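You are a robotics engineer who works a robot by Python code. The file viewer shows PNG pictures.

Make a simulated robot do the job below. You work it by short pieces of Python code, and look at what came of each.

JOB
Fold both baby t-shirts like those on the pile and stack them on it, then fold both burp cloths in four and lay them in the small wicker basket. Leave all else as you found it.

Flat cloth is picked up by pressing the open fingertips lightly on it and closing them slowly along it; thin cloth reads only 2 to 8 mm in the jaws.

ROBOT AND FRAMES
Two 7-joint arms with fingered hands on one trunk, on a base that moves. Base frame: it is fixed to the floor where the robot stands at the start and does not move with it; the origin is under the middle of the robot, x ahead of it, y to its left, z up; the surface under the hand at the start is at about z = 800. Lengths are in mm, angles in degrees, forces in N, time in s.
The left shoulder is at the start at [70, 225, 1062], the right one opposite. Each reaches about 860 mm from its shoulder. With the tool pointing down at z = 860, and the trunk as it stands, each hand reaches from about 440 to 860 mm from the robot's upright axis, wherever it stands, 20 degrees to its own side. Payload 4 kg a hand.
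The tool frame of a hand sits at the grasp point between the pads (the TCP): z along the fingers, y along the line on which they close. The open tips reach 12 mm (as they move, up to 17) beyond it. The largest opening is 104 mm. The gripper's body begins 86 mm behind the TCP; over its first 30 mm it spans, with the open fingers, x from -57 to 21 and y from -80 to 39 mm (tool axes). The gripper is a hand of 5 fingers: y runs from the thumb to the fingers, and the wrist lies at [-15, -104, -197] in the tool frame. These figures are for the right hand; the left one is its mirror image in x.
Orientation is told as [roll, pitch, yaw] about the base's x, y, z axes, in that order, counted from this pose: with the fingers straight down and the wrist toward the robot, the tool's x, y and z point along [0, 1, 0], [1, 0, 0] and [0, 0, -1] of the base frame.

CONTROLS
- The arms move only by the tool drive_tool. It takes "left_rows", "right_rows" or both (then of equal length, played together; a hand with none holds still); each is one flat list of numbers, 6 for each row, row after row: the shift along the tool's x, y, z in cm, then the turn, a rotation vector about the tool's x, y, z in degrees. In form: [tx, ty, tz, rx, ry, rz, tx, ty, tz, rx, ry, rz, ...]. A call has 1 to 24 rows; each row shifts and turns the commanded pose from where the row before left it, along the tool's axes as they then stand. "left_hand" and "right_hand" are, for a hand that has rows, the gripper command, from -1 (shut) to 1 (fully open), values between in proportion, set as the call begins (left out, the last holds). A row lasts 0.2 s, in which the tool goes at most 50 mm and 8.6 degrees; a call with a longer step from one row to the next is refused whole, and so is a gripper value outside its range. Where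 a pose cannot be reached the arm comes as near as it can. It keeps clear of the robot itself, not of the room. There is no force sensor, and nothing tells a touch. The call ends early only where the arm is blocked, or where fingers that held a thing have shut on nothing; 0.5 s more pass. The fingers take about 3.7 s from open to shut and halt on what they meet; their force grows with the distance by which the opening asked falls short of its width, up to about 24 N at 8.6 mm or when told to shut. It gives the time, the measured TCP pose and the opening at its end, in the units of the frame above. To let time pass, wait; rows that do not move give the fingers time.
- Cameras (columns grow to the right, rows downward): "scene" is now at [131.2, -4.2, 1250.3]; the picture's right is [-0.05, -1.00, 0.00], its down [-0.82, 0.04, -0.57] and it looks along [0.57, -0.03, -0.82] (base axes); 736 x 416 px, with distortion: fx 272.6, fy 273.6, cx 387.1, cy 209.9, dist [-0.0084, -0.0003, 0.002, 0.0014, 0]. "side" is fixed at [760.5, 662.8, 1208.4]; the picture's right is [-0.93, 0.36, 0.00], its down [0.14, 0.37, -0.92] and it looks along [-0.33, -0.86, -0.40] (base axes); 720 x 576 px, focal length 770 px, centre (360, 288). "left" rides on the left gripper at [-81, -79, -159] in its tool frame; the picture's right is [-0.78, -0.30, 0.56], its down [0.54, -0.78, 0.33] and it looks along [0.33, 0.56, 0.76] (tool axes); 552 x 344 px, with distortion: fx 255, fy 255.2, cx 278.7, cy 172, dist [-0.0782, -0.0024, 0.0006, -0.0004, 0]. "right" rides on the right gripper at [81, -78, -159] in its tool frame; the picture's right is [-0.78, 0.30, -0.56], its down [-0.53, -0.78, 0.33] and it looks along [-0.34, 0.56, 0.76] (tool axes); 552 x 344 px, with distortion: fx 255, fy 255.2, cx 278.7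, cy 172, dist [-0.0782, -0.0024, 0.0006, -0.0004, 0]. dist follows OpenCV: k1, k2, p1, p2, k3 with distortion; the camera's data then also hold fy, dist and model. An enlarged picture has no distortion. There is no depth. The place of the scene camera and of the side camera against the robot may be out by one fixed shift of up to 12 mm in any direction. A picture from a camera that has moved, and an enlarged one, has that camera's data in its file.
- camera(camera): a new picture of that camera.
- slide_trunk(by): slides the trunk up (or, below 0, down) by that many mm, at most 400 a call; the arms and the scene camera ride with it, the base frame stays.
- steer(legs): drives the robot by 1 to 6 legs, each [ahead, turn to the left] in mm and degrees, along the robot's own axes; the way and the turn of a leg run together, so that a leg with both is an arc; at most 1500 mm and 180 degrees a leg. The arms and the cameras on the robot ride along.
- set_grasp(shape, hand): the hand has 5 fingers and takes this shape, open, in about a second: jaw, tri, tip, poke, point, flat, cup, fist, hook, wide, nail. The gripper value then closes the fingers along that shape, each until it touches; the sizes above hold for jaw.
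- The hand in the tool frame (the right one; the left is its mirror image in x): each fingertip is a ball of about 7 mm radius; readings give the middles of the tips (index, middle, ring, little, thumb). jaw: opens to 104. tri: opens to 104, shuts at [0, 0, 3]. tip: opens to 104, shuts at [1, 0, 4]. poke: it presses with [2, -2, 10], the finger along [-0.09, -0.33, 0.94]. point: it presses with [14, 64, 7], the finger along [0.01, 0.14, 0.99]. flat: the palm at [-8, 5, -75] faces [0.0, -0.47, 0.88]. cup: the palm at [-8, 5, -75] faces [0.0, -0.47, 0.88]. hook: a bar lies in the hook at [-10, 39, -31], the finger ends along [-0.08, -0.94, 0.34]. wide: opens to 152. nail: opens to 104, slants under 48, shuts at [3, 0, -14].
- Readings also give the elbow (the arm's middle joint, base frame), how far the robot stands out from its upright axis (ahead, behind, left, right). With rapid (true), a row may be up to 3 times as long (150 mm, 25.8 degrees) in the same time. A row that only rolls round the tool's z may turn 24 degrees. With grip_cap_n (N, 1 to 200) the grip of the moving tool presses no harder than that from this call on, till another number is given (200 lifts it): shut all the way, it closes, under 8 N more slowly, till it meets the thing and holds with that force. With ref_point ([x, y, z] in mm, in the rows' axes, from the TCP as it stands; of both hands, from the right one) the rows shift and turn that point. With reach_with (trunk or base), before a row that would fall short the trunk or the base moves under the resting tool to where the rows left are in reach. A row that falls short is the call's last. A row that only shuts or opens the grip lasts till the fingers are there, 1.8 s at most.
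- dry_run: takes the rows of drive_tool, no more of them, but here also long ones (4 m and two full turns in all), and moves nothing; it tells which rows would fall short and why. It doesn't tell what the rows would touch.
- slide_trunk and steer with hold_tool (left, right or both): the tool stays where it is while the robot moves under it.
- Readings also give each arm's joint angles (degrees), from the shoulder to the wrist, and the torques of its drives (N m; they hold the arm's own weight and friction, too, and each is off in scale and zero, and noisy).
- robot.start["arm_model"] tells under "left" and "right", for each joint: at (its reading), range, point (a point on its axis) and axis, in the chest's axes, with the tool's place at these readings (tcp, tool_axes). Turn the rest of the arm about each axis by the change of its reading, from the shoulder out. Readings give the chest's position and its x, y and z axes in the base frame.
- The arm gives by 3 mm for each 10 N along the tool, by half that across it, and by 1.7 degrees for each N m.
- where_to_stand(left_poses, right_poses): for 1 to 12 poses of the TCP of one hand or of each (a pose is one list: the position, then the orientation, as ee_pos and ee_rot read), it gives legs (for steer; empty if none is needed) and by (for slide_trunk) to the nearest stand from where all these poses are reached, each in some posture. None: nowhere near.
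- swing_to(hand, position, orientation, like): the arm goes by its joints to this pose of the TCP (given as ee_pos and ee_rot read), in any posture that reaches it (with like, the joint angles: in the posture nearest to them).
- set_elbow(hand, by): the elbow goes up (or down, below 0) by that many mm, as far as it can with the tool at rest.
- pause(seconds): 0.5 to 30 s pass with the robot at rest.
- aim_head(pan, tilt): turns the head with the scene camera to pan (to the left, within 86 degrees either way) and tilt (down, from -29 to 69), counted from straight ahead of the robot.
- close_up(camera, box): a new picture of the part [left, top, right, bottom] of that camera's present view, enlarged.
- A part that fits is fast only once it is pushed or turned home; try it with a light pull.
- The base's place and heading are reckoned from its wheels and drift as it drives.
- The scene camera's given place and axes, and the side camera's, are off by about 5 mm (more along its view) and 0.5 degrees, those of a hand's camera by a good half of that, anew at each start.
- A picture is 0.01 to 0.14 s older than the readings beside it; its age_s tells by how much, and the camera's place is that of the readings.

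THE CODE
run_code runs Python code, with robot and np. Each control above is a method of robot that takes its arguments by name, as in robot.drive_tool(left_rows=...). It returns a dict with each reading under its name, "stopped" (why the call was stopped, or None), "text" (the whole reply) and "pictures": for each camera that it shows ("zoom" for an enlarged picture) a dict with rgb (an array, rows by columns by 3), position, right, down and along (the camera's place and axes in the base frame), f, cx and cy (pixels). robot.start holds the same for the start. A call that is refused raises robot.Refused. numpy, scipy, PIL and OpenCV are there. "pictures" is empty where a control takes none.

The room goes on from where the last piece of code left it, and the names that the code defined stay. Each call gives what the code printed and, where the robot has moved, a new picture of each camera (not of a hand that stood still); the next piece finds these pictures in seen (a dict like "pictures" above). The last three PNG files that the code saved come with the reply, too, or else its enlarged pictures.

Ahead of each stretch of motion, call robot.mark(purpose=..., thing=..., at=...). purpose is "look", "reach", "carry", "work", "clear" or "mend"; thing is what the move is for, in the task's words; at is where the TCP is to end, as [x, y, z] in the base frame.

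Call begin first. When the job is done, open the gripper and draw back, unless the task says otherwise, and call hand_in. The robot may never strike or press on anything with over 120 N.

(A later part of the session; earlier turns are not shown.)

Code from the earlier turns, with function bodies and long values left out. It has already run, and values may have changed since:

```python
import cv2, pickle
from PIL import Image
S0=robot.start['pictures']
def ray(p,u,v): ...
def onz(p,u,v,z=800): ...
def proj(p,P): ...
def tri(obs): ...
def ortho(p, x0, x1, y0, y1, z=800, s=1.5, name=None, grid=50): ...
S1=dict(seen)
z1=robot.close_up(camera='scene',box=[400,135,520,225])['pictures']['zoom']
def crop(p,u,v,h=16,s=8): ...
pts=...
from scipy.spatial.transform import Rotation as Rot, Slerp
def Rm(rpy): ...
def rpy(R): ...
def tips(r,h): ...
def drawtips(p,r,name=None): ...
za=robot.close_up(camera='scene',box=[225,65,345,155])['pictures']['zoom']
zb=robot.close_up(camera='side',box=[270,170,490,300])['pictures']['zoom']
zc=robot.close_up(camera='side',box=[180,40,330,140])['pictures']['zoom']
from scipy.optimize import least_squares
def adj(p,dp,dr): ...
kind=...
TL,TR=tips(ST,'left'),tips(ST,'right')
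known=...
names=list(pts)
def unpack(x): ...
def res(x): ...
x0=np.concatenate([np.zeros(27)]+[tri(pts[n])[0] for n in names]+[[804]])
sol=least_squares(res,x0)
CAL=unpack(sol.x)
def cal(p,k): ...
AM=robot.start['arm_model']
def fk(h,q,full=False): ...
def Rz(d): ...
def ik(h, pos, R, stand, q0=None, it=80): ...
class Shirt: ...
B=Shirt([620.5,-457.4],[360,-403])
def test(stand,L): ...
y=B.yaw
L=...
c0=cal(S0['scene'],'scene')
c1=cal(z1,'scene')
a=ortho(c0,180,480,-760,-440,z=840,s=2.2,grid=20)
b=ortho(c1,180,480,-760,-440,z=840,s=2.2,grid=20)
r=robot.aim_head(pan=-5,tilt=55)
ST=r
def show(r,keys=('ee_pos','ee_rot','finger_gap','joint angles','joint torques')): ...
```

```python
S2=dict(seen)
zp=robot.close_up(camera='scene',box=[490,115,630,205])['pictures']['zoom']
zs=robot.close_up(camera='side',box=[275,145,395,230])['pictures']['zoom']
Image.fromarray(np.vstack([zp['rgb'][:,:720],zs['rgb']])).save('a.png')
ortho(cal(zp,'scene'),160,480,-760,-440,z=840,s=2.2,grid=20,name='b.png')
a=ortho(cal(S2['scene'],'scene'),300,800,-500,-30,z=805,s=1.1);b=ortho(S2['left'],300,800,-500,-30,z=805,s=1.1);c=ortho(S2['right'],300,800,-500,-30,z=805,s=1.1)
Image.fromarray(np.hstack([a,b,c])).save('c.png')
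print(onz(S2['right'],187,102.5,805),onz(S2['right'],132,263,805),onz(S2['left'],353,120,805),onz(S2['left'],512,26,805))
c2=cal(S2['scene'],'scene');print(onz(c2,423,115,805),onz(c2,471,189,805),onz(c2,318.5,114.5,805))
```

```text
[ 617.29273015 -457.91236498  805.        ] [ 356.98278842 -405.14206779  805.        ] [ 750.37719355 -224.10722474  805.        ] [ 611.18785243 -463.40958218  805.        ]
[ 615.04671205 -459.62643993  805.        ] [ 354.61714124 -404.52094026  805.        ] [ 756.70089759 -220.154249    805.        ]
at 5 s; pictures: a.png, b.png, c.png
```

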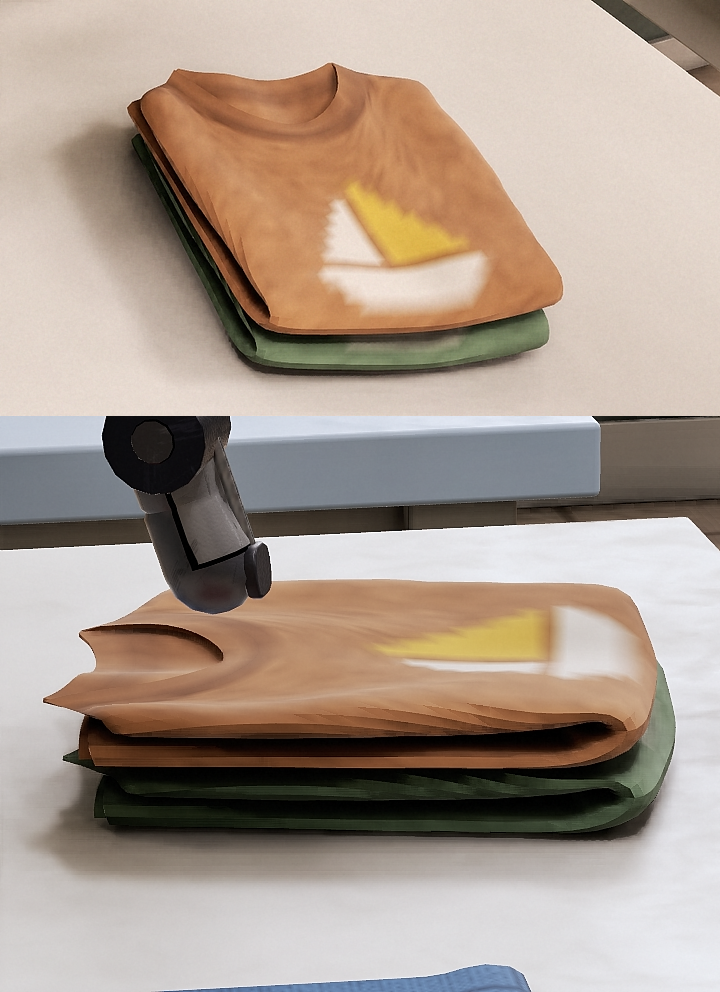

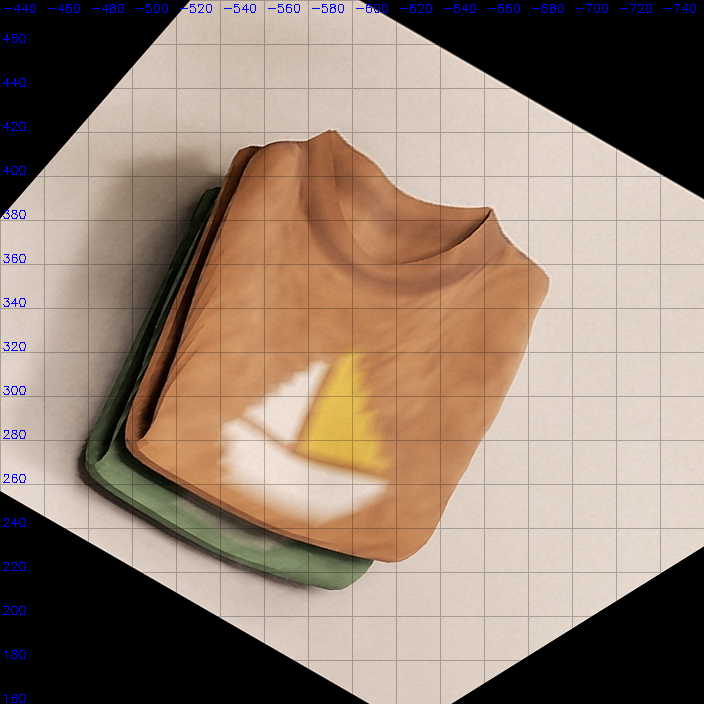

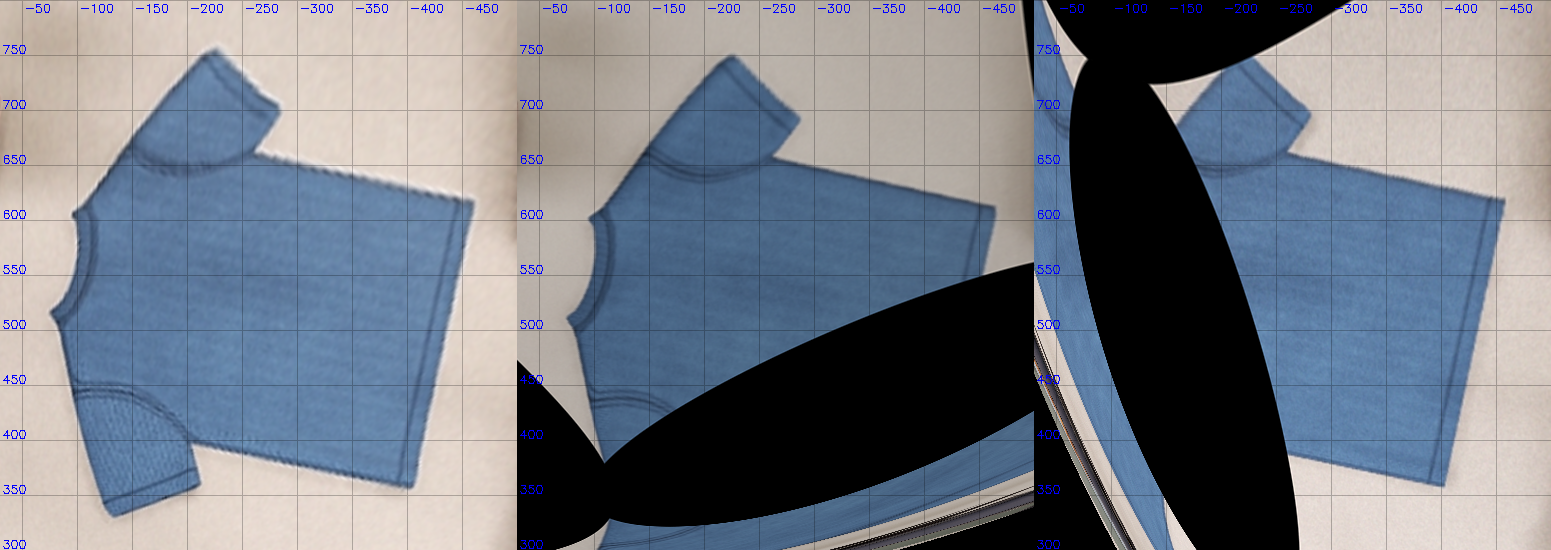

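```python
from scipy.interpolate import PchipInterpolator, CubicSpline
HC={h:np.stack([S0[h]['right'],S0[h]['down'],S0[h]['along']],1).T@CAL[h][0] for h in('left','right')}
def cal(p,k):
    dp,dr=CAL[k]
    if k in('left','right'): dp=np.stack([p['right'],p['down'],p['along']],1)@HC[k]
    return adj(p,dp,dr)
CMD={}
def sync(r=None,hands=('left','right')):
    r=r or ST
    for h in hands: CMD[h]=(np.array(r[h+'_ee_pos'],float),Rm(r[h+'_ee_rot']))
sync()
def G(gap): return float(np.clip(gap/52-1,-1,1))
def torows(h,poses):
    p,R=CMD[h]; out=[]
    for q,Q in poses:
        out+=list(R.T@(q-p)/10)+list(Rot.from_matrix(R.T@Q).as_rotvec(degrees=True)); p,R=q,Q
    return [float(v) for v in out]
def curve(h,wps,n,ease=True,ts=None):
    # smooth path from the commanded pose through waypoints (pos,rpy)
    p0,Rr=CMD[h]; e0=rpy(Rr)
    X=np.array([[*p0,*e0]]+[[*p,*o] for p,o in wps],float)
    X[0,5]+=360*np.round((X[1,5]-X[0,5])/360)
    if ts is None:
        d=np.maximum(np.linalg.norm(np.diff(X[:,:3],axis=0),axis=1),4*np.linalg.norm(np.diff(X[:,3:],axis=0),axis=1))+1e-3
        ts=np.concatenate([[0],np.cumsum(d)])/d.sum()
    f=PchipInterpolator(ts,X); u=np.arange(1,n+1)/n
    if ease: u=.35*u+.65*(1-np.cos(np.pi*u))/2
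    return [(x[:3],Rm(x[3:])) for x in f(u)]
def play(L=None,R=None,gl=None,gr=None,dry=False,**kw):
    global ST
    P={h:v for h,v in(('left',L),('right',R)) if v}
    n=max(len(v) for v in P.values())
    for h in P: P[h]=list(P[h])+[P[h][-1]]*(n-len(P[h]))
    for h in P:
        rr=np.array(torows(h,P[h])).reshape(-1,6)
        assert np.linalg.norm(rr[:,:3],axis=1).max()<=5 and np.linalg.norm(rr[:,3:],axis=1).max()<=8.6,(h,np.linalg.norm(rr[:,:3],axis=1).max(),np.linalg.norm(rr[:,3:],axis=1).max())
    if dry:
        return robot.dry_run(**{h+'_rows':torows(h,P[h][:24]) for h in P})['text']
    for i in range(0,n,24):
        a={h+'_rows':torows(h,P[h][i:i+24]) for h in P}
        if gl is not None and 'left' in P: a['left_hand']=G(gl)
        if gr is not None and 'right' in P: a['right_hand']=G(gr)
        ST=robot.drive_tool(**a,**kw)
        for h in P: CMD[h]=P[h][i:i+24][-1]
        if ST['stopped']: print('STOPPED',ST['stopped']); print(ST['text']); sync(ST,list(P)); break
    return ST
def rep(r=None,hands=('left','right')):
    r=r or ST
    print('t',r['clock'],'stopped',r['stopped'],'chest',r['chest position'])
    for h in hands:
        print(h,r[h+'_ee_pos'],r[h+'_ee_rot'],'err',(np.array(r[h+'_ee_pos'])-CMD[h][0]).round(1),'gap',r[h+'_finger_gap'])
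        print('   tips',r[h+'_fingertips'],'low z',(tips(r,h)[:,2]-7).round(1))
        print('   q',r[h+'_joint angles'],'tau',r[h+'_joint torques'])
B=Shirt([616.5,-459],[356.5,-405]); y=B.yaw
print(B.ab([753,-221]),y)
pl=B.P(256,216+8-22,835); pr=B.P(24,133+8-22,835)
L=curve('left',[(B.P(275,185,900),[0,0,y-3]),(pl,[0,0,y])],14); R=curve('right',[(B.P(15,90,900),[0,0,y-3]),(pr,[0,0,y])],14)
print(play(L,R,dry=True))
robot.mark(purpose='reach',thing='blue baby t-shirt, far sleeve and hem corner',at=pl.tolist())
play(L,R,30,30); rep()
```

```text
[260.78476389 218.02421178] -11.733084156412238
every row is in reach
left fingertips at the last pose, as now bent (base frame): [[792.0, -240.0, 832.0], [796.0, -223.0, 831.0], [801.0, -207.0, 835.0], [801.0, -192.0, 854.0], [679.0, -210.0, 833.0]]
right fingertips at the last pose, as now bent (base frame): [[666.0, -438.0, 832.0], [663.0, -455.0, 831.0], [660.0, -472.0, 835.0], [655.0, -486.0, 854.0], [550.0, -420.0, 833.0]]
t 8.3 stopped None chest [0.3, -0.1, 1062.5]
left [736.6, -222.5, 834.8] [-0.1, 0.1, -11.7] err [ 0.3 -0.1 -0.2] gap 29.3
   tips [[-6.2, 21.9, 4.4], [11.4, 22.9, 4.5], [27.0, 23.0, -0.1], [43.1, 24.8, -11.8], [0.2, -23.1, 2.6]] low z [823.4 823.2 827.8 839.5 825.2]
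   q [79.3, 10.6, -70.8, 48.8, 42.2, -71.8, 52.3] tau [22.15, -0.27, 4.85, 2.9, -0.72, 0.46, 0.05]
right [608.3, -432.7, 834.6] [-0.2, 0.1, -11.8] err [ 0.4  0.  -0.4] gap 29.6
   tips [[6.4, 21.8, 4.0], [-11.3, 22.0, 3.4], [-27.7, 22.9, 0.0], [-43.3, 25.3, -12.4], [0.2, -21.7, 3.0]] low z [823.5 824.2 827.7 840.1 824.6]
   q [73.8, 21.4, -62.9, 61.7, -127.4, 66.2, -157.3] tau [19.72, 0.61, 6.32, 2.96, -0.49, -0.72, 0.0]
at 8 s; pictures: scene, right, left, side
```

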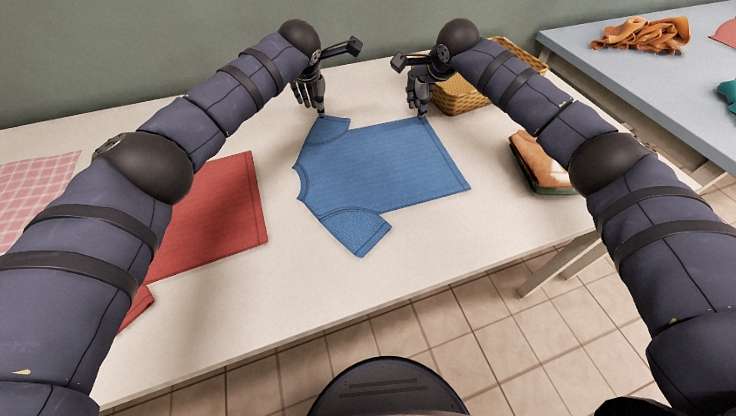

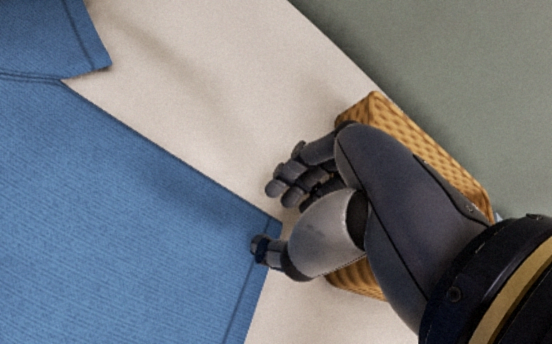

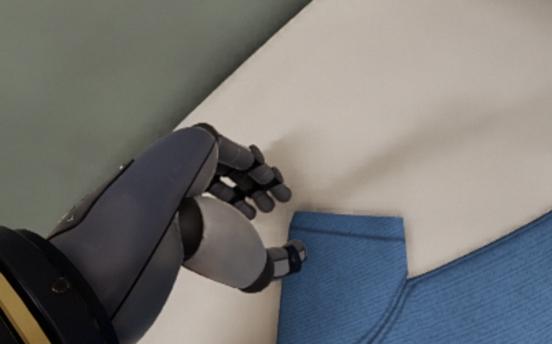

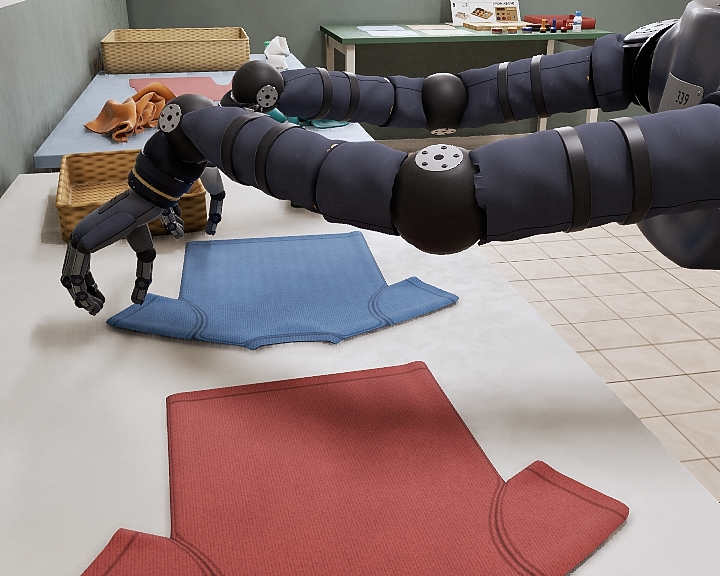

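```python
S3=dict(seen)
zl=robot.close_up(camera='left',box=[230,160,430,290])['pictures']['zoom']
zr=robot.close_up(camera='right',box=[220,80,420,290])['pictures']['zoom']
zs=robot.close_up(camera='side',box=[40,130,260,350])['pictures']['zoom']
def mk(p,Ps,col=(255,0,0),im=None):
    im=p['rgb'].copy() if im is None else im
    for u,v in proj(p,Ps): cv2.drawMarker(im,(int(u),int(v)),col,cv2.MARKER_CROSS,8,1)
    return im
def drop(r,h,z=803): T=tips(r,h)[[0,1,2,4]].copy(); T[:,2]=z; return T
a=mk(cal(zl,'left'),drop(ST,'left'),im=drawtips(cal(zl,'left'),ST)); b=mk(cal(zr,'right'),drop(ST,'right'),im=drawtips(cal(zr,'right'),ST))
Image.fromarray(np.vstack([a,b])).save('a.png'); drawtips(cal(zs,'side'),ST,'b.png')
print(tri([(cal(S3['left'],'left'),294,211.5),(cal(S2['left'],'left'),353,120),(cal(S3['side'],'side'),106,321)]))
print(tri([(cal(S3['right'],'right'),282,223),(cal(S2['right'],'right'),187,102.5),(cal(S3['side'],'side'),186,242)]))
c0=cal(S0['scene'],'scene');c2=cal(S2['scene'],'scene');cs=cal(S2['side'],'side');cr=cal(S2['right'],'right')
for n,o in {'farL':[(c0,572,84),(c2,411,58),(cs,57,206),(cr,238,26)],'nearL':[(c0,598,141),(c2,449,96),(cs,206,193),(cr,224,120)],'farR':[(c0,699,85),(c2,502,37),(cs,63,155)],'nearR':[(c2,548,65),(cs,185,148)]}.items(): print(n,tri(o))
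```

```text
(array([ 755.11543169, -222.55284576,  803.2843327 ]), [1.1, 1.5, 0.9])
(array([ 619.70769013, -462.97596019,  801.62471204]), [1.5, 1.5, 1.7])
farL (array([ 796.49055426, -530.74914449,  858.14411485]), [5.2, 3.2, 0.8, 2.3])
nearL (array([ 577.28555802, -502.28487067,  858.72132854]), [14.8, 7.3, 5.0, 13.2])
farR (array([ 779.5022177 , -868.29597138,  855.97331685]), [6.1, 6.2, 0.6])
nearR (array([ 559.90352589, -831.73979814,  863.26948214]), [4.1, 4.1])
at 8 s; pictures: a.png, b.png
```

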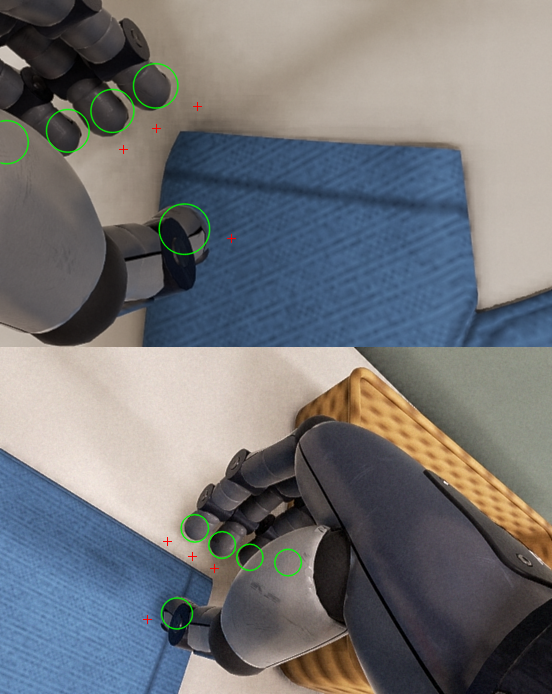

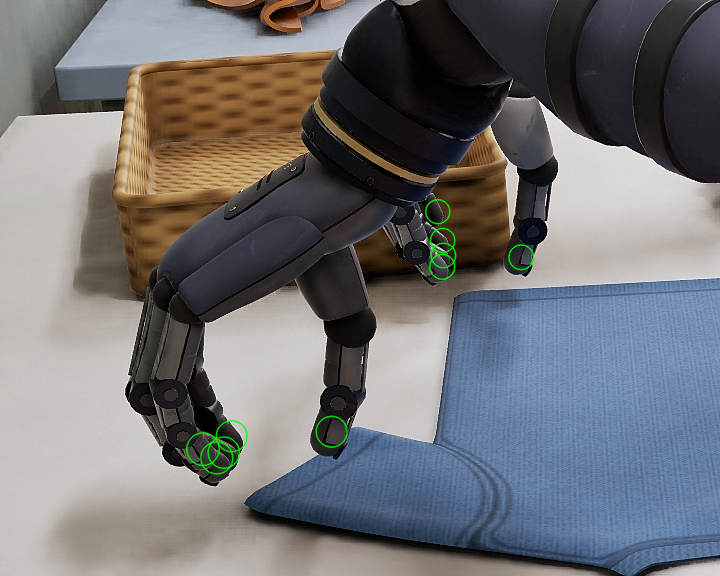

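```python
B=Shirt([618,-461],[357,-405.5]); y=B.yaw; print(B.ab([755,-222.5]))
pl=B.P(257,219+7-22,811.5); pr=B.P(31,133+8-22,811.5)
robot.mark(purpose='reach',thing='blue baby t-shirt, far sleeve and hem corner',at=pl.tolist())
play(curve('left',[(pl,[0,0,y])],5),curve('right',[(pr,[0,0,y])],5)); rep()
def zooms(side=None,name='a.png',hands=('left','right')):
    ims=[]
    for h in hands:
        box=[200,140,360,290] if h=='left' else [192,140,352,290]
        z=robot.close_up(camera=h,box=box)['pictures']['zoom']; ims.append(z['rgb'])
    Image.fromarray(np.hstack(ims)).save(name)
    if side is not None:
        z=robot.close_up(camera='side',box=side)['pictures']['zoom']; Image.fromarray(z['rgb']).save('s.png'); return z
zooms([70,215,230,345]);
```

```text
[261.77913979 217.81527603]
t 9.7 stopped None chest [-0.3, 0.1, 1062.5]
left [740.6, -223.6, 812.9] [-0.1, 0.1, -11.7] err [0.1 0.7 1.4] gap 29.6
   tips [[-6.2, 21.9, 4.4], [11.4, 22.9, 4.5], [27.0, 23.0, -0.1], [43.1, 24.8, -11.8], [0.2, -23.1, 2.6]] low z [801.5 801.3 805.9 817.6 803.3]
   q [77.7, 9.4, -70.9, 45.7, 41.3, -68.8, 51.8] tau [20.61, -1.38, 4.46, 2.07, -0.38, 0.22, -0.11]
right [610.3, -427.8, 812.7] [-0.2, 0.1, -11.8] err [-0.  -0.1  1.2] gap 29.6
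   tips [[6.4, 21.8, 4.0], [-11.3, 22.0, 3.4], [-27.7, 22.9, 0.0], [-43.3, 25.3, -12.4], [0.2, -21.7, 3.0]] low z [801.6 802.3 805.8 818.2 802.7]
   q [71.3, 20.2, -62.0, 60.8, -129.7, 64.6, -157.3] tau [19.43, -0.2, 5.85, 2.34, -0.22, -0.43, -0.12]
at 10 s; pictures: scene, right, left, side, a.png, s.png
```

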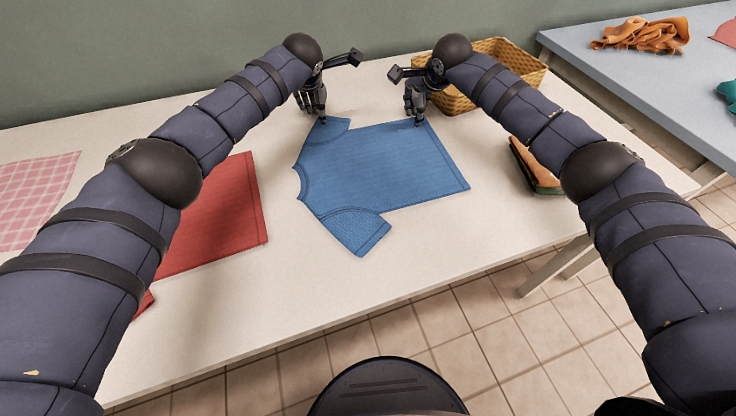

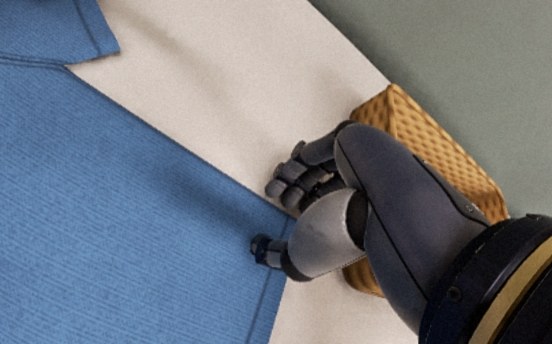

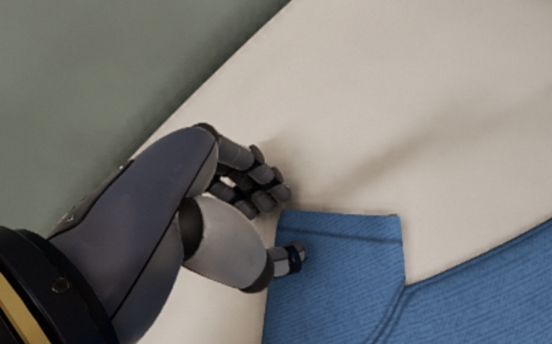

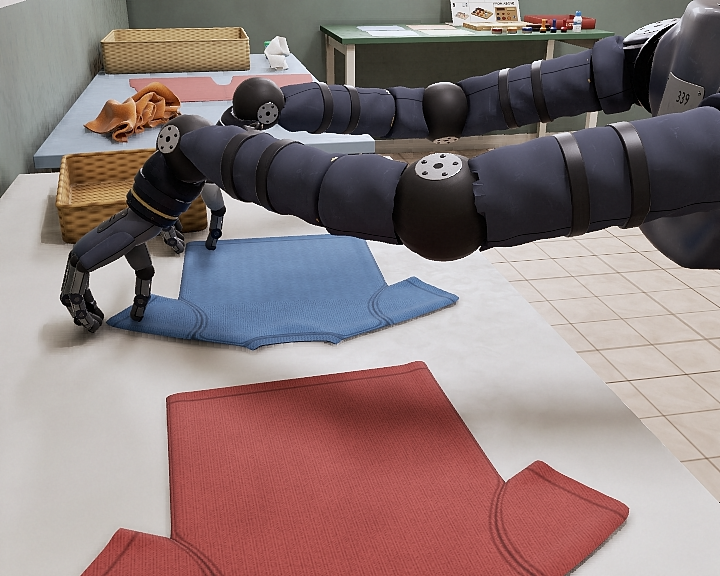

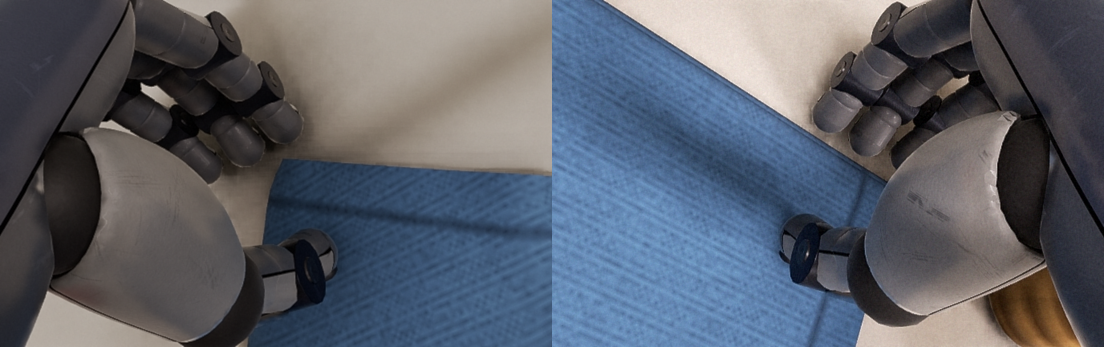

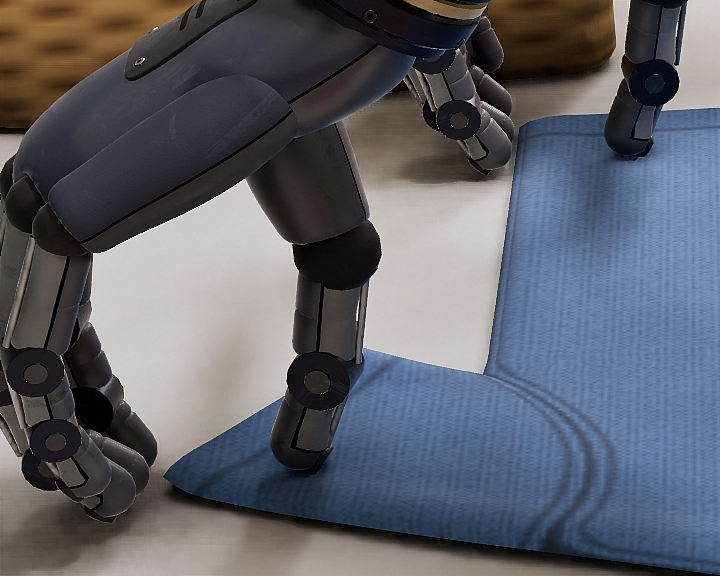

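```python
def line(h,p,o,n): return curve(h,[(p,o)],n,ease=False)
pl=B.P(257,204-11,811); pr=B.P(31,119-11,811)
robot.mark(purpose='work',thing='pinch far side of blue baby t-shirt',at=pl.tolist())
L=line('left',pl,[0,0,y],5); R=line('right',pr,[0,0,y],5)
play(L+L[-1:]*2,R+R[-1:]*2,0,0); rep()
zooms([70,215,230,345]);
```

```text
t 11.6 stopped None chest [-0.7, 0.3, 1062.4]
left [729.8, -222.1, 813.8] [-0.2, 0.0, -11.7] err [ 0.1 -0.1  2.8] gap 0.0
   tips [[-5.8, 2.7, 4.1], [11.2, 2.1, 4.1], [26.8, 0.0, 0.8], [41.9, 1.6, -11.5], [0.8, -8.3, 3.8]] low z [802.7 802.7 805.9 818.2 803. ]
   q [76.9, 11.2, -71.0, 50.6, 40.6, -70.8, 54.1] tau [18.23, -0.86, 4.09, 1.9, -0.4, 0.0, -0.08]
right [599.5, -424.6, 813.5] [-0.2, 0.0, -11.8] err [-0.1  0.8  2.5] gap 0.0
   tips [[5.7, 1.7, 3.5], [-11.4, 2.3, 4.9], [-27.8, -1.1, -0.2], [-42.0, 2.5, -11.7], [-0.3, -7.0, 4.7]] low z [803.  801.6 806.8 818.3 801.8]
   q [70.5, 22.2, -62.1, 65.0, -130.1, 65.7, -155.3] tau [17.2, 1.62, 5.14, 2.11, -0.42, -0.35, -0.07]
at 12 s; pictures: scene, right, left, side, a.png, s.png
```

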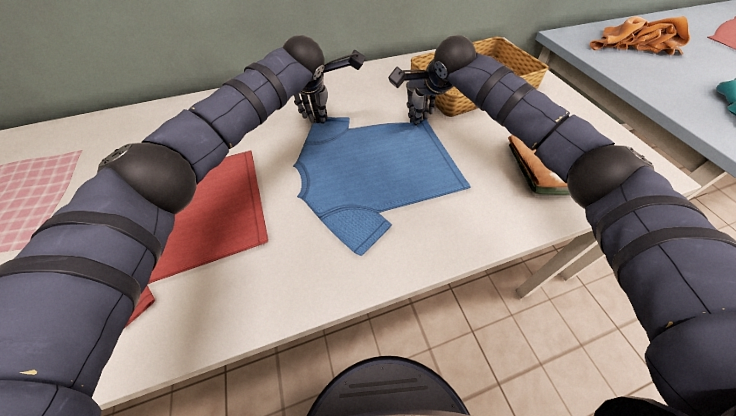

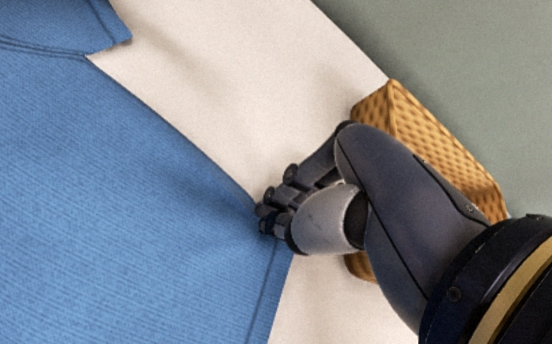

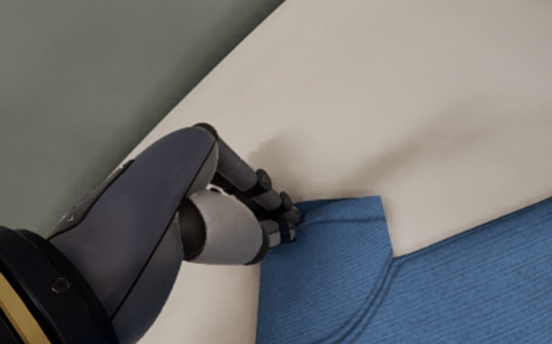

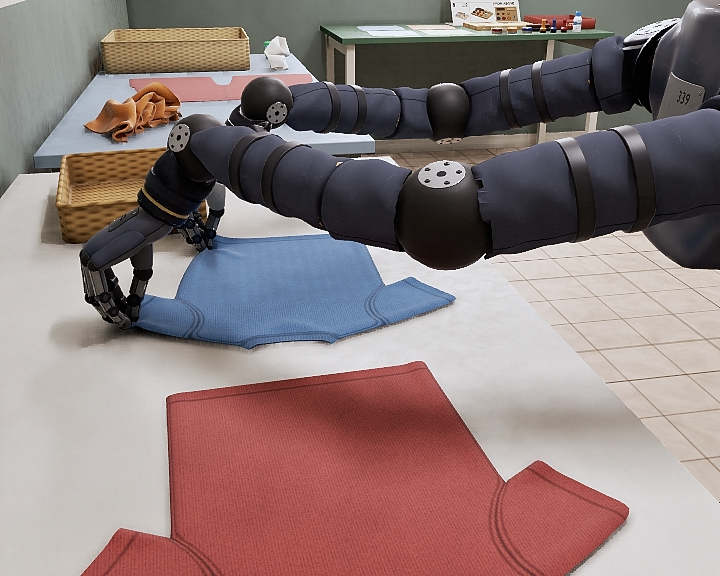

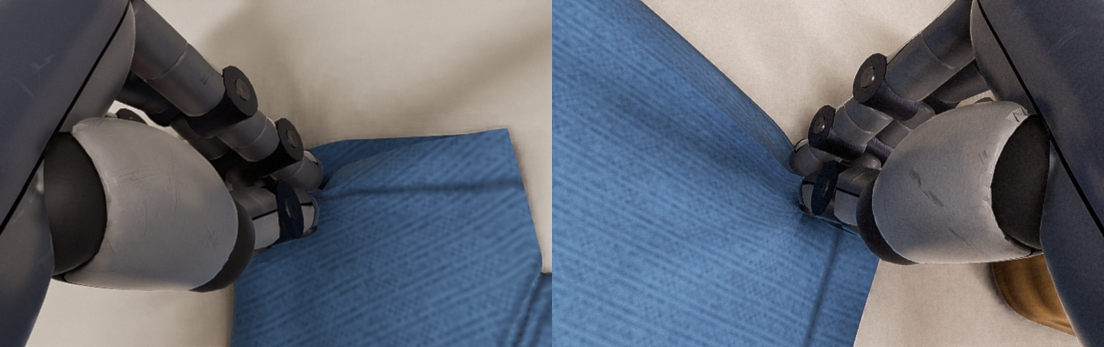

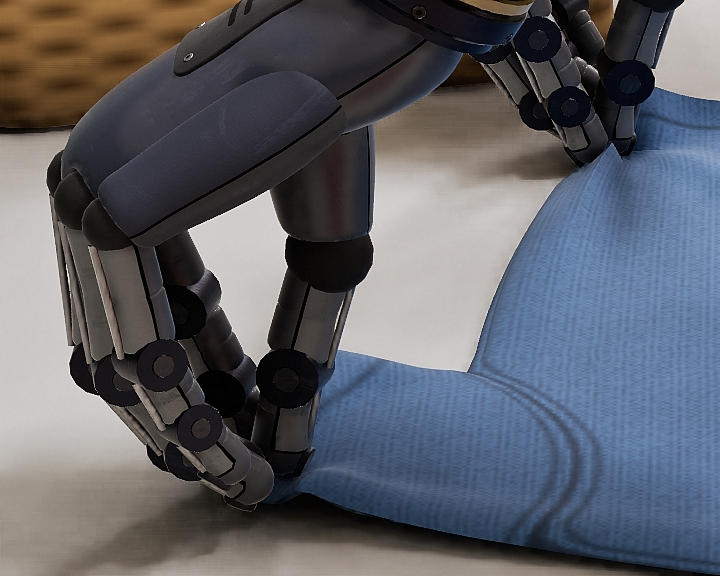

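```python
def arc(S,a0,a1,b0,b1,z0,z1,hgt,o0,o1,u0,u1,n):
    out=[]
    for u in u0+(u1-u0)*np.arange(1,n+1)/n:
        w=(1-np.cos(np.pi*u))/2
        out.append((S.P(a0+(a1-a0)*w,b0+(b1-b0)*w,z0+(z1-z0)*w+hgt*np.sin(np.pi*u)),Rm(np.array(o0)+(np.array(o1)-np.array(o0))*u)))
    return out
AL=(B,257,257,193,-18,811,822,78,[0,0,y],[0,-26,y]); AR=(B,31,31,108,52,811,822,24,[0,0,y],[0,-26,y])
robot.mark(purpose='work',thing='fold far side of blue baby t-shirt in',at=B.P(257,-18,822).tolist())
play(arc(*AL,0,.5,8),arc(*AR,0,.5,8)); rep()
zooms([90,170,330,360]);
```

```text
t 14.5 stopped None chest [0.2, -0.1, 1062.5]
left [626.6, -199.4, 894.9] [-0.1, -13.1, -11.9] err [0.1 0.7 0.4] gap 0.0
   tips [[-6.3, 2.1, 3.8], [10.8, 3.7, 4.2], [26.8, 0.0, 0.8], [42.6, 2.8, -12.3], [1.3, -5.7, 3.6]] low z [884.7 884.6 887.1 900.4 883.1]
   q [78.2, 24.2, -74.2, 94.7, 30.7, -90.8, 75.7] tau [18.58, -1.13, 7.4, 1.22, -0.87, 0.28, 0.01]
right [572.3, -418.9, 841.3] [0.0, -12.8, -11.9] err [0.1 0.7 0.8] gap 0.0
   tips [[6.7, 2.2, 3.8], [-8.7, 3.0, 5.3], [-27.8, -1.1, -0.2], [-42.0, 2.5, -11.7], [-0.7, -4.6, 3.1]] low z [831.1 829.8 834.3 846.3 830.3]
   q [64.9, 32.8, -60.8, 86.8, -140.5, 61.1, -142.9] tau [17.3, 2.06, 7.73, 2.58, -0.68, -0.83, -0.02]
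at 16 s; pictures: scene, right, left, side, a.png, s.png
```

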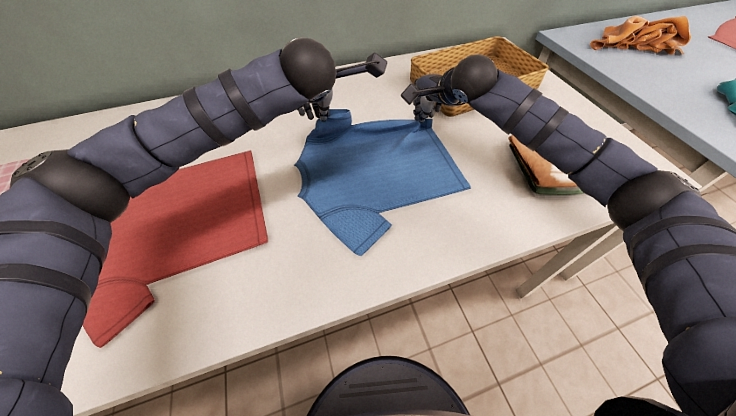

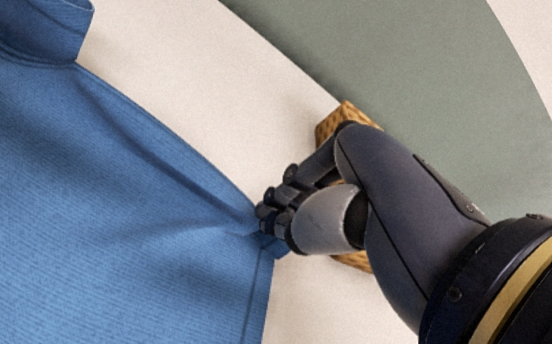

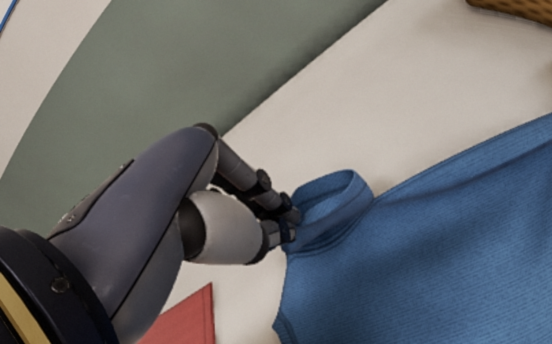

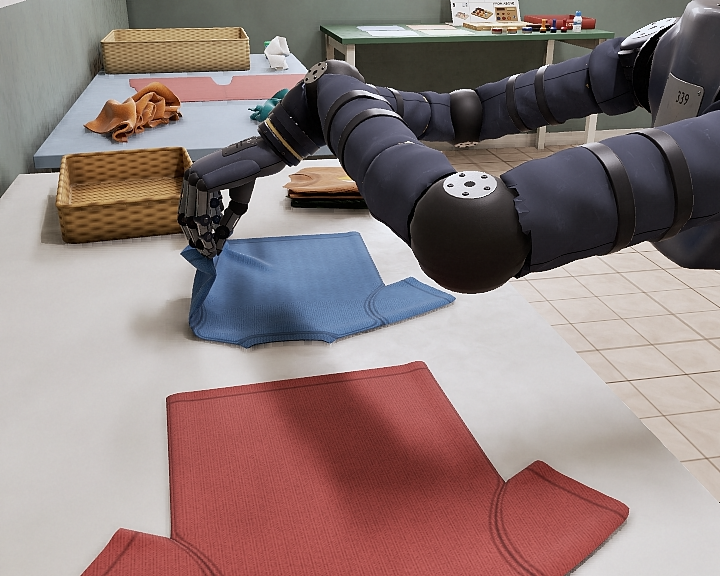

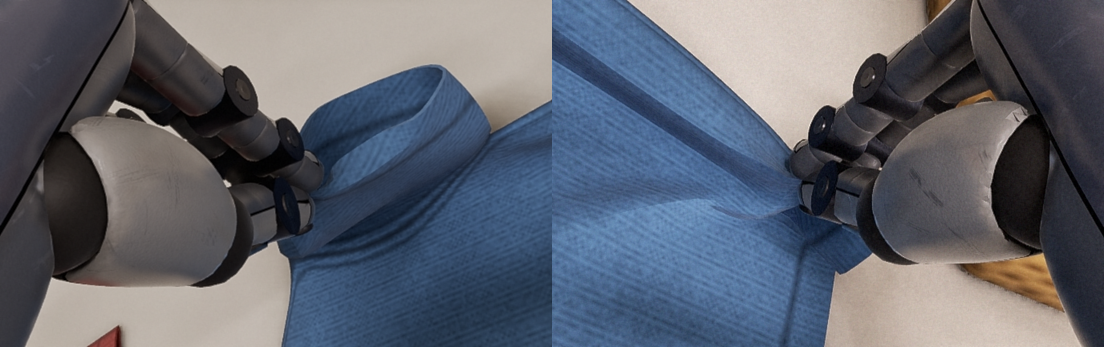

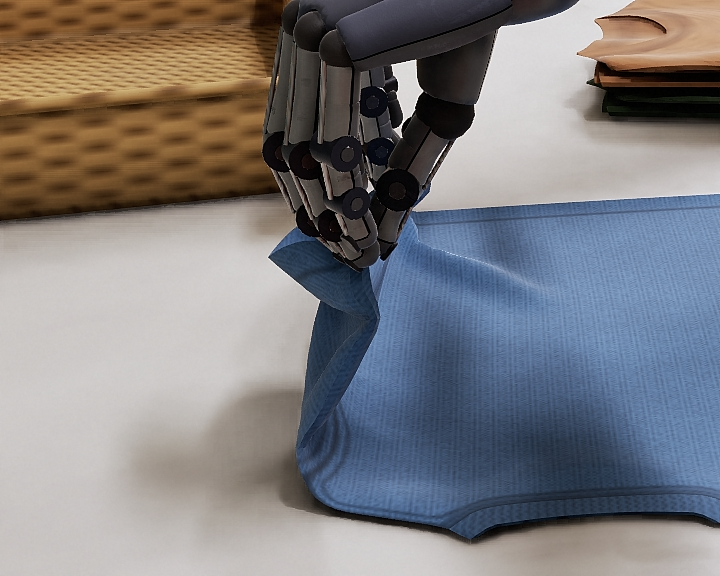

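```python
play(arc(*AL,.5,1,8),arc(*AR,.5,1,8)); rep()
zooms([140,190,380,380]);
def top(S,p,k,a0=-50,a1=410,b0=-250,b1=250,z=806,s=1.6,name=None,grid=20):
    # shirt-frame top view: up=+b, left=+a
    p=cal(p,k); H=int((b1-b0)*s);W=int((a1-a0)*s)
    bb=b1-(np.arange(H)+.5)/s; aa=a1-(np.arange(W)+.5)/s
    Bm,Am=np.meshgrid(bb,aa,indexing='ij')
    XY=S.H+Am.reshape(-1,1)*S.a+Bm.reshape(-1,1)*S.b
    P=np.c_[XY,np.full(len(XY),z)]
    uv=proj(p,P).astype(np.float32)
    d=P-p['position']; cs=(d@p['along'])/np.linalg.norm(d,axis=1); uv[cs<.45]=-1e4
    im=cv2.remap(np.ascontiguousarray(p['rgb']),uv[:,0].reshape(H,W),uv[:,1].reshape(H,W),cv2.INTER_CUBIC)
    ov=im.copy()
    bs=range(int(np.ceil(b0/grid)*grid),int(b1)+1,grid); As=range(int(np.ceil(a0/grid)*grid),int(a1)+1,grid)
    for x in bs: r=int((b1-x)*s); cv2.line(ov,(0,r),(W,r),(0,0,0),1)
    for x in As: c=int((a1-x)*s); cv2.line(ov,(c,0),(c,H),(0,0,0),1)
    im=cv2.addWeighted(im,.85,ov,.15,0)
    for x in bs: cv2.putText(im,str(x),(2,int((b1-x)*s)-2),0,.35,(0,0,255),1)
    for x in As: cv2.putText(im,str(x),(int((a1-x)*s)+1,10),0,.35,(0,0,255),1)
    if name: Image.fromarray(im).save(name)
    return im
def scenetop(S,name='t.png',a0=-50,a1=410,b0=-250,b1=250,z=806,s=1.6,raw=None):
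    p=robot.camera(camera='scene')['pictures']['scene']
    uv=proj(cal(p,'scene'),[S.P(a,b,z) for a in(a0,a1) for b in(b0,b1)])
    box=[int(max(0,uv[:,0].min())),int(max(0,uv[:,1].min())),int(min(736,uv[:,0].max())),int(min(416,uv[:,1].max()))]
    zz=robot.close_up(camera='scene',box=box)['pictures']['zoom']
    top(S,zz,'scene',a0,a1,b0,b1,z,s,name)
    if raw: Image.fromarray(zz['rgb']).save(raw)
    return zz
scenetop(B);
```

```text
t 18.5 stopped None chest [-0.0, -0.1, 1062.8]
left [522.8, -177.8, 822.0] [0.0, -26.0, -12.1] err [-0.5  0.3  0. ] gap 0.0
   tips [[-6.3, 2.1, 3.8], [10.8, 3.7, 4.2], [26.8, 0.0, 0.8], [42.6, 2.8, -12.3], [1.3, -5.7, 3.6]] low z [812.5 812.8 814.3 827.3 809.3]
   q [67.9, 24.9, -87.9, 116.6, 6.0, -103.5, 94.4] tau [15.44, -1.45, 6.31, 2.39, -1.08, -0.17, 0.04]
right [544.3, -412.9, 822.0] [0.1, -25.8, -12.1] err [-0.5  0.8  0. ] gap 0.0
   tips [[6.7, 2.2, 3.8], [-8.7, 3.0, 5.3], [-27.8, -1.1, -0.2], [-42.0, 2.5, -11.7], [-0.7, -4.6, 3.1]] low z [812.5 811.5 814.7 826.6 810.2]
   q [53.1, 39.8, -59.0, 100.3, -160.0, 51.5, -130.0] tau [15.03, 2.69, 7.36, 2.79, -0.61, -0.71, -0.05]
at 19 s; pictures: scene, right, left, side, a.png, s.png, t.png
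```

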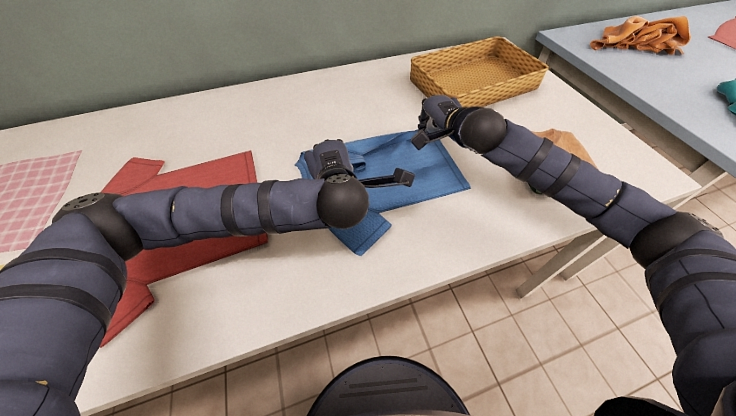

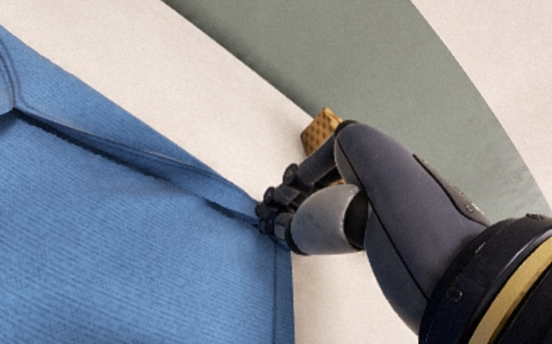

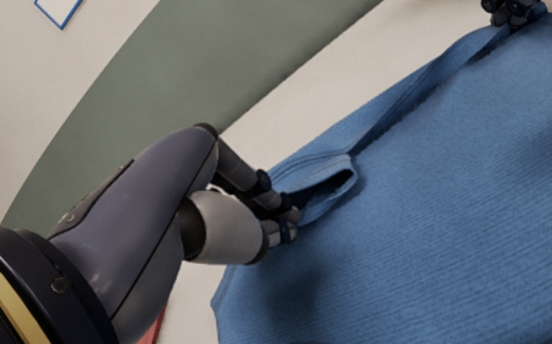

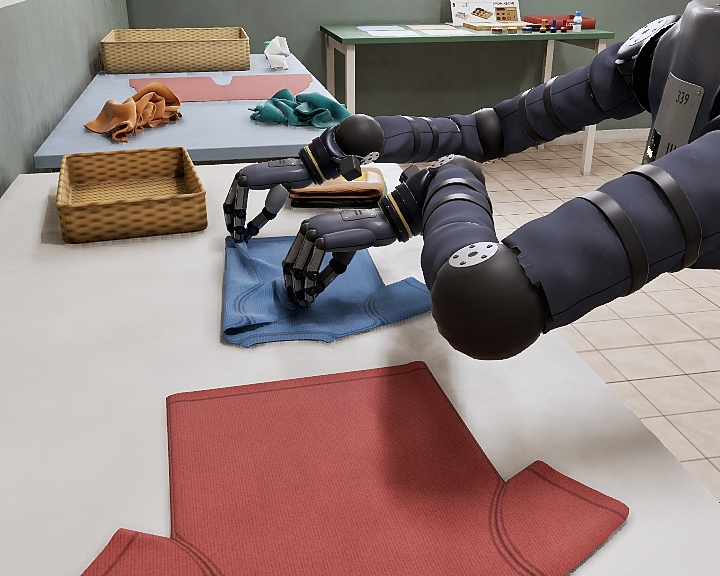

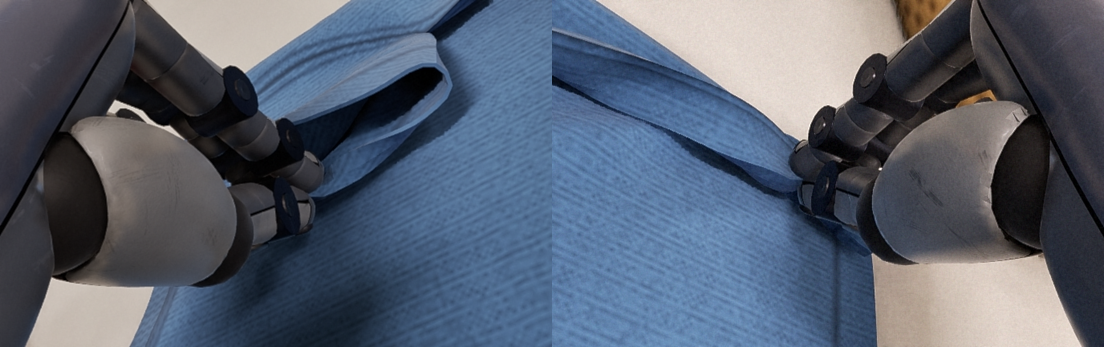

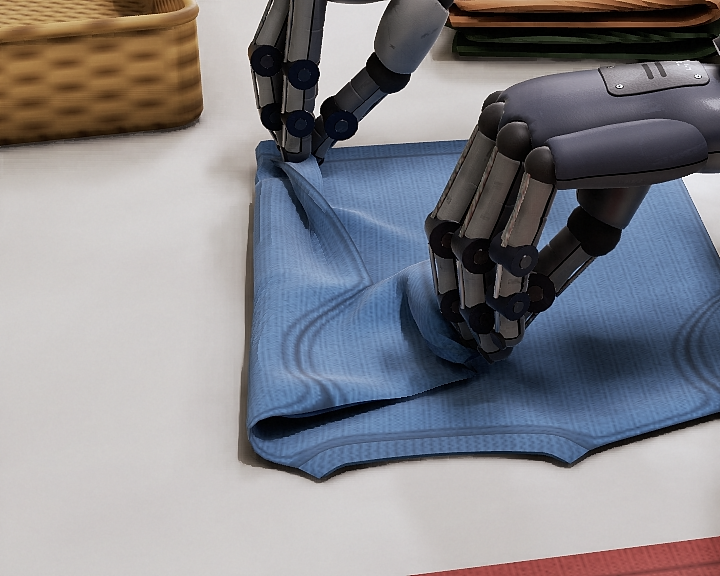

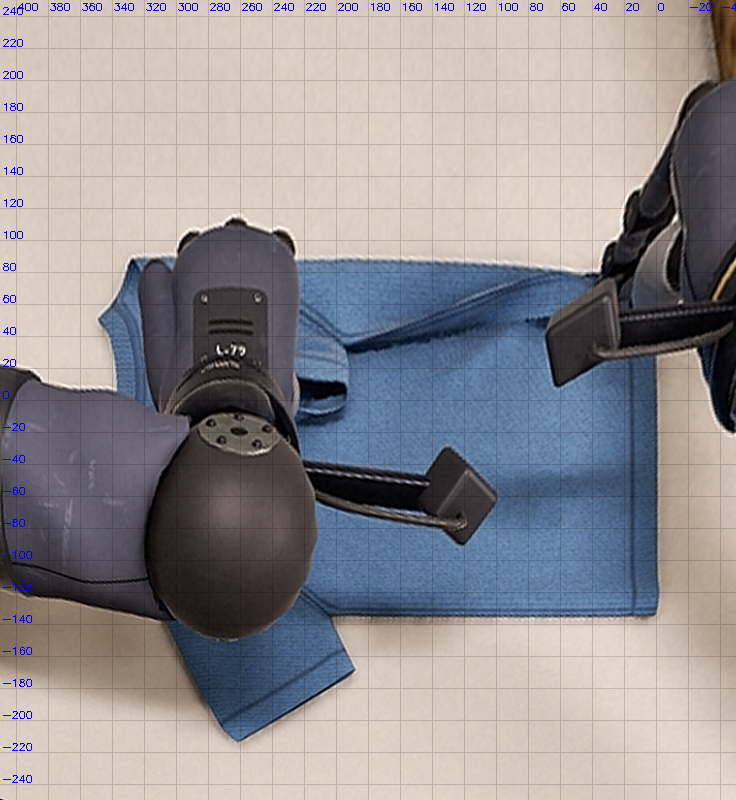

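```python
play(line('left',B.P(257,-29,822),[0,-24,y],2),line('right',B.P(31,42,821),[0,-24,y],2))
robot.mark(purpose='clear',thing='blue baby t-shirt',at=B.P(257,-42,824).tolist())
play(line('left',B.P(257,-42,824),[0,-14,y],5),line('right',B.P(31,29,822),[0,-14,y],5),22,22); rep()
zooms([140,190,380,380]);
```

```text
t 21.0 stopped None chest [0.1, -0.2, 1062.4]
left [499.7, -173.4, 824.3] [0.2, -14.2, -12.2] err [-0.2 -0.3  0.3] gap 23.2
   tips [[-6.0, 17.9, 4.5], [11.3, 18.4, 3.6], [28.2, 18.0, 0.0], [43.4, 20.8, -11.6], [-0.9, -19.0, 2.4]] low z [817.3 818.4 821.8 833.8 810.3]
   q [68.3, 24.6, -81.3, 117.4, 20.2, -105.5, 91.5] tau [15.51, -1.15, 6.43, 1.77, -0.99, -0.09, -0.02]
right [522.6, -408.6, 821.9] [-0.1, -14.0, -12.0] err [ 0.3  0.4 -0.1] gap 23.2
   tips [[5.4, 18.2, 3.7], [-11.0, 17.8, 3.8], [-27.5, 18.3, -0.4], [-42.1, 20.0, -12.7], [-0.6, -18.9, 3.6]] low z [815.7 815.5 819.8 832.1 806.8]
   q [59.0, 40.0, -60.8, 100.0, -145.4, 61.8, -136.0] tau [16.19, 2.28, 7.67, 2.51, -0.61, -0.57, -0.06]
at 21 s; pictures: scene, right, left, side, a.png, s.png
```

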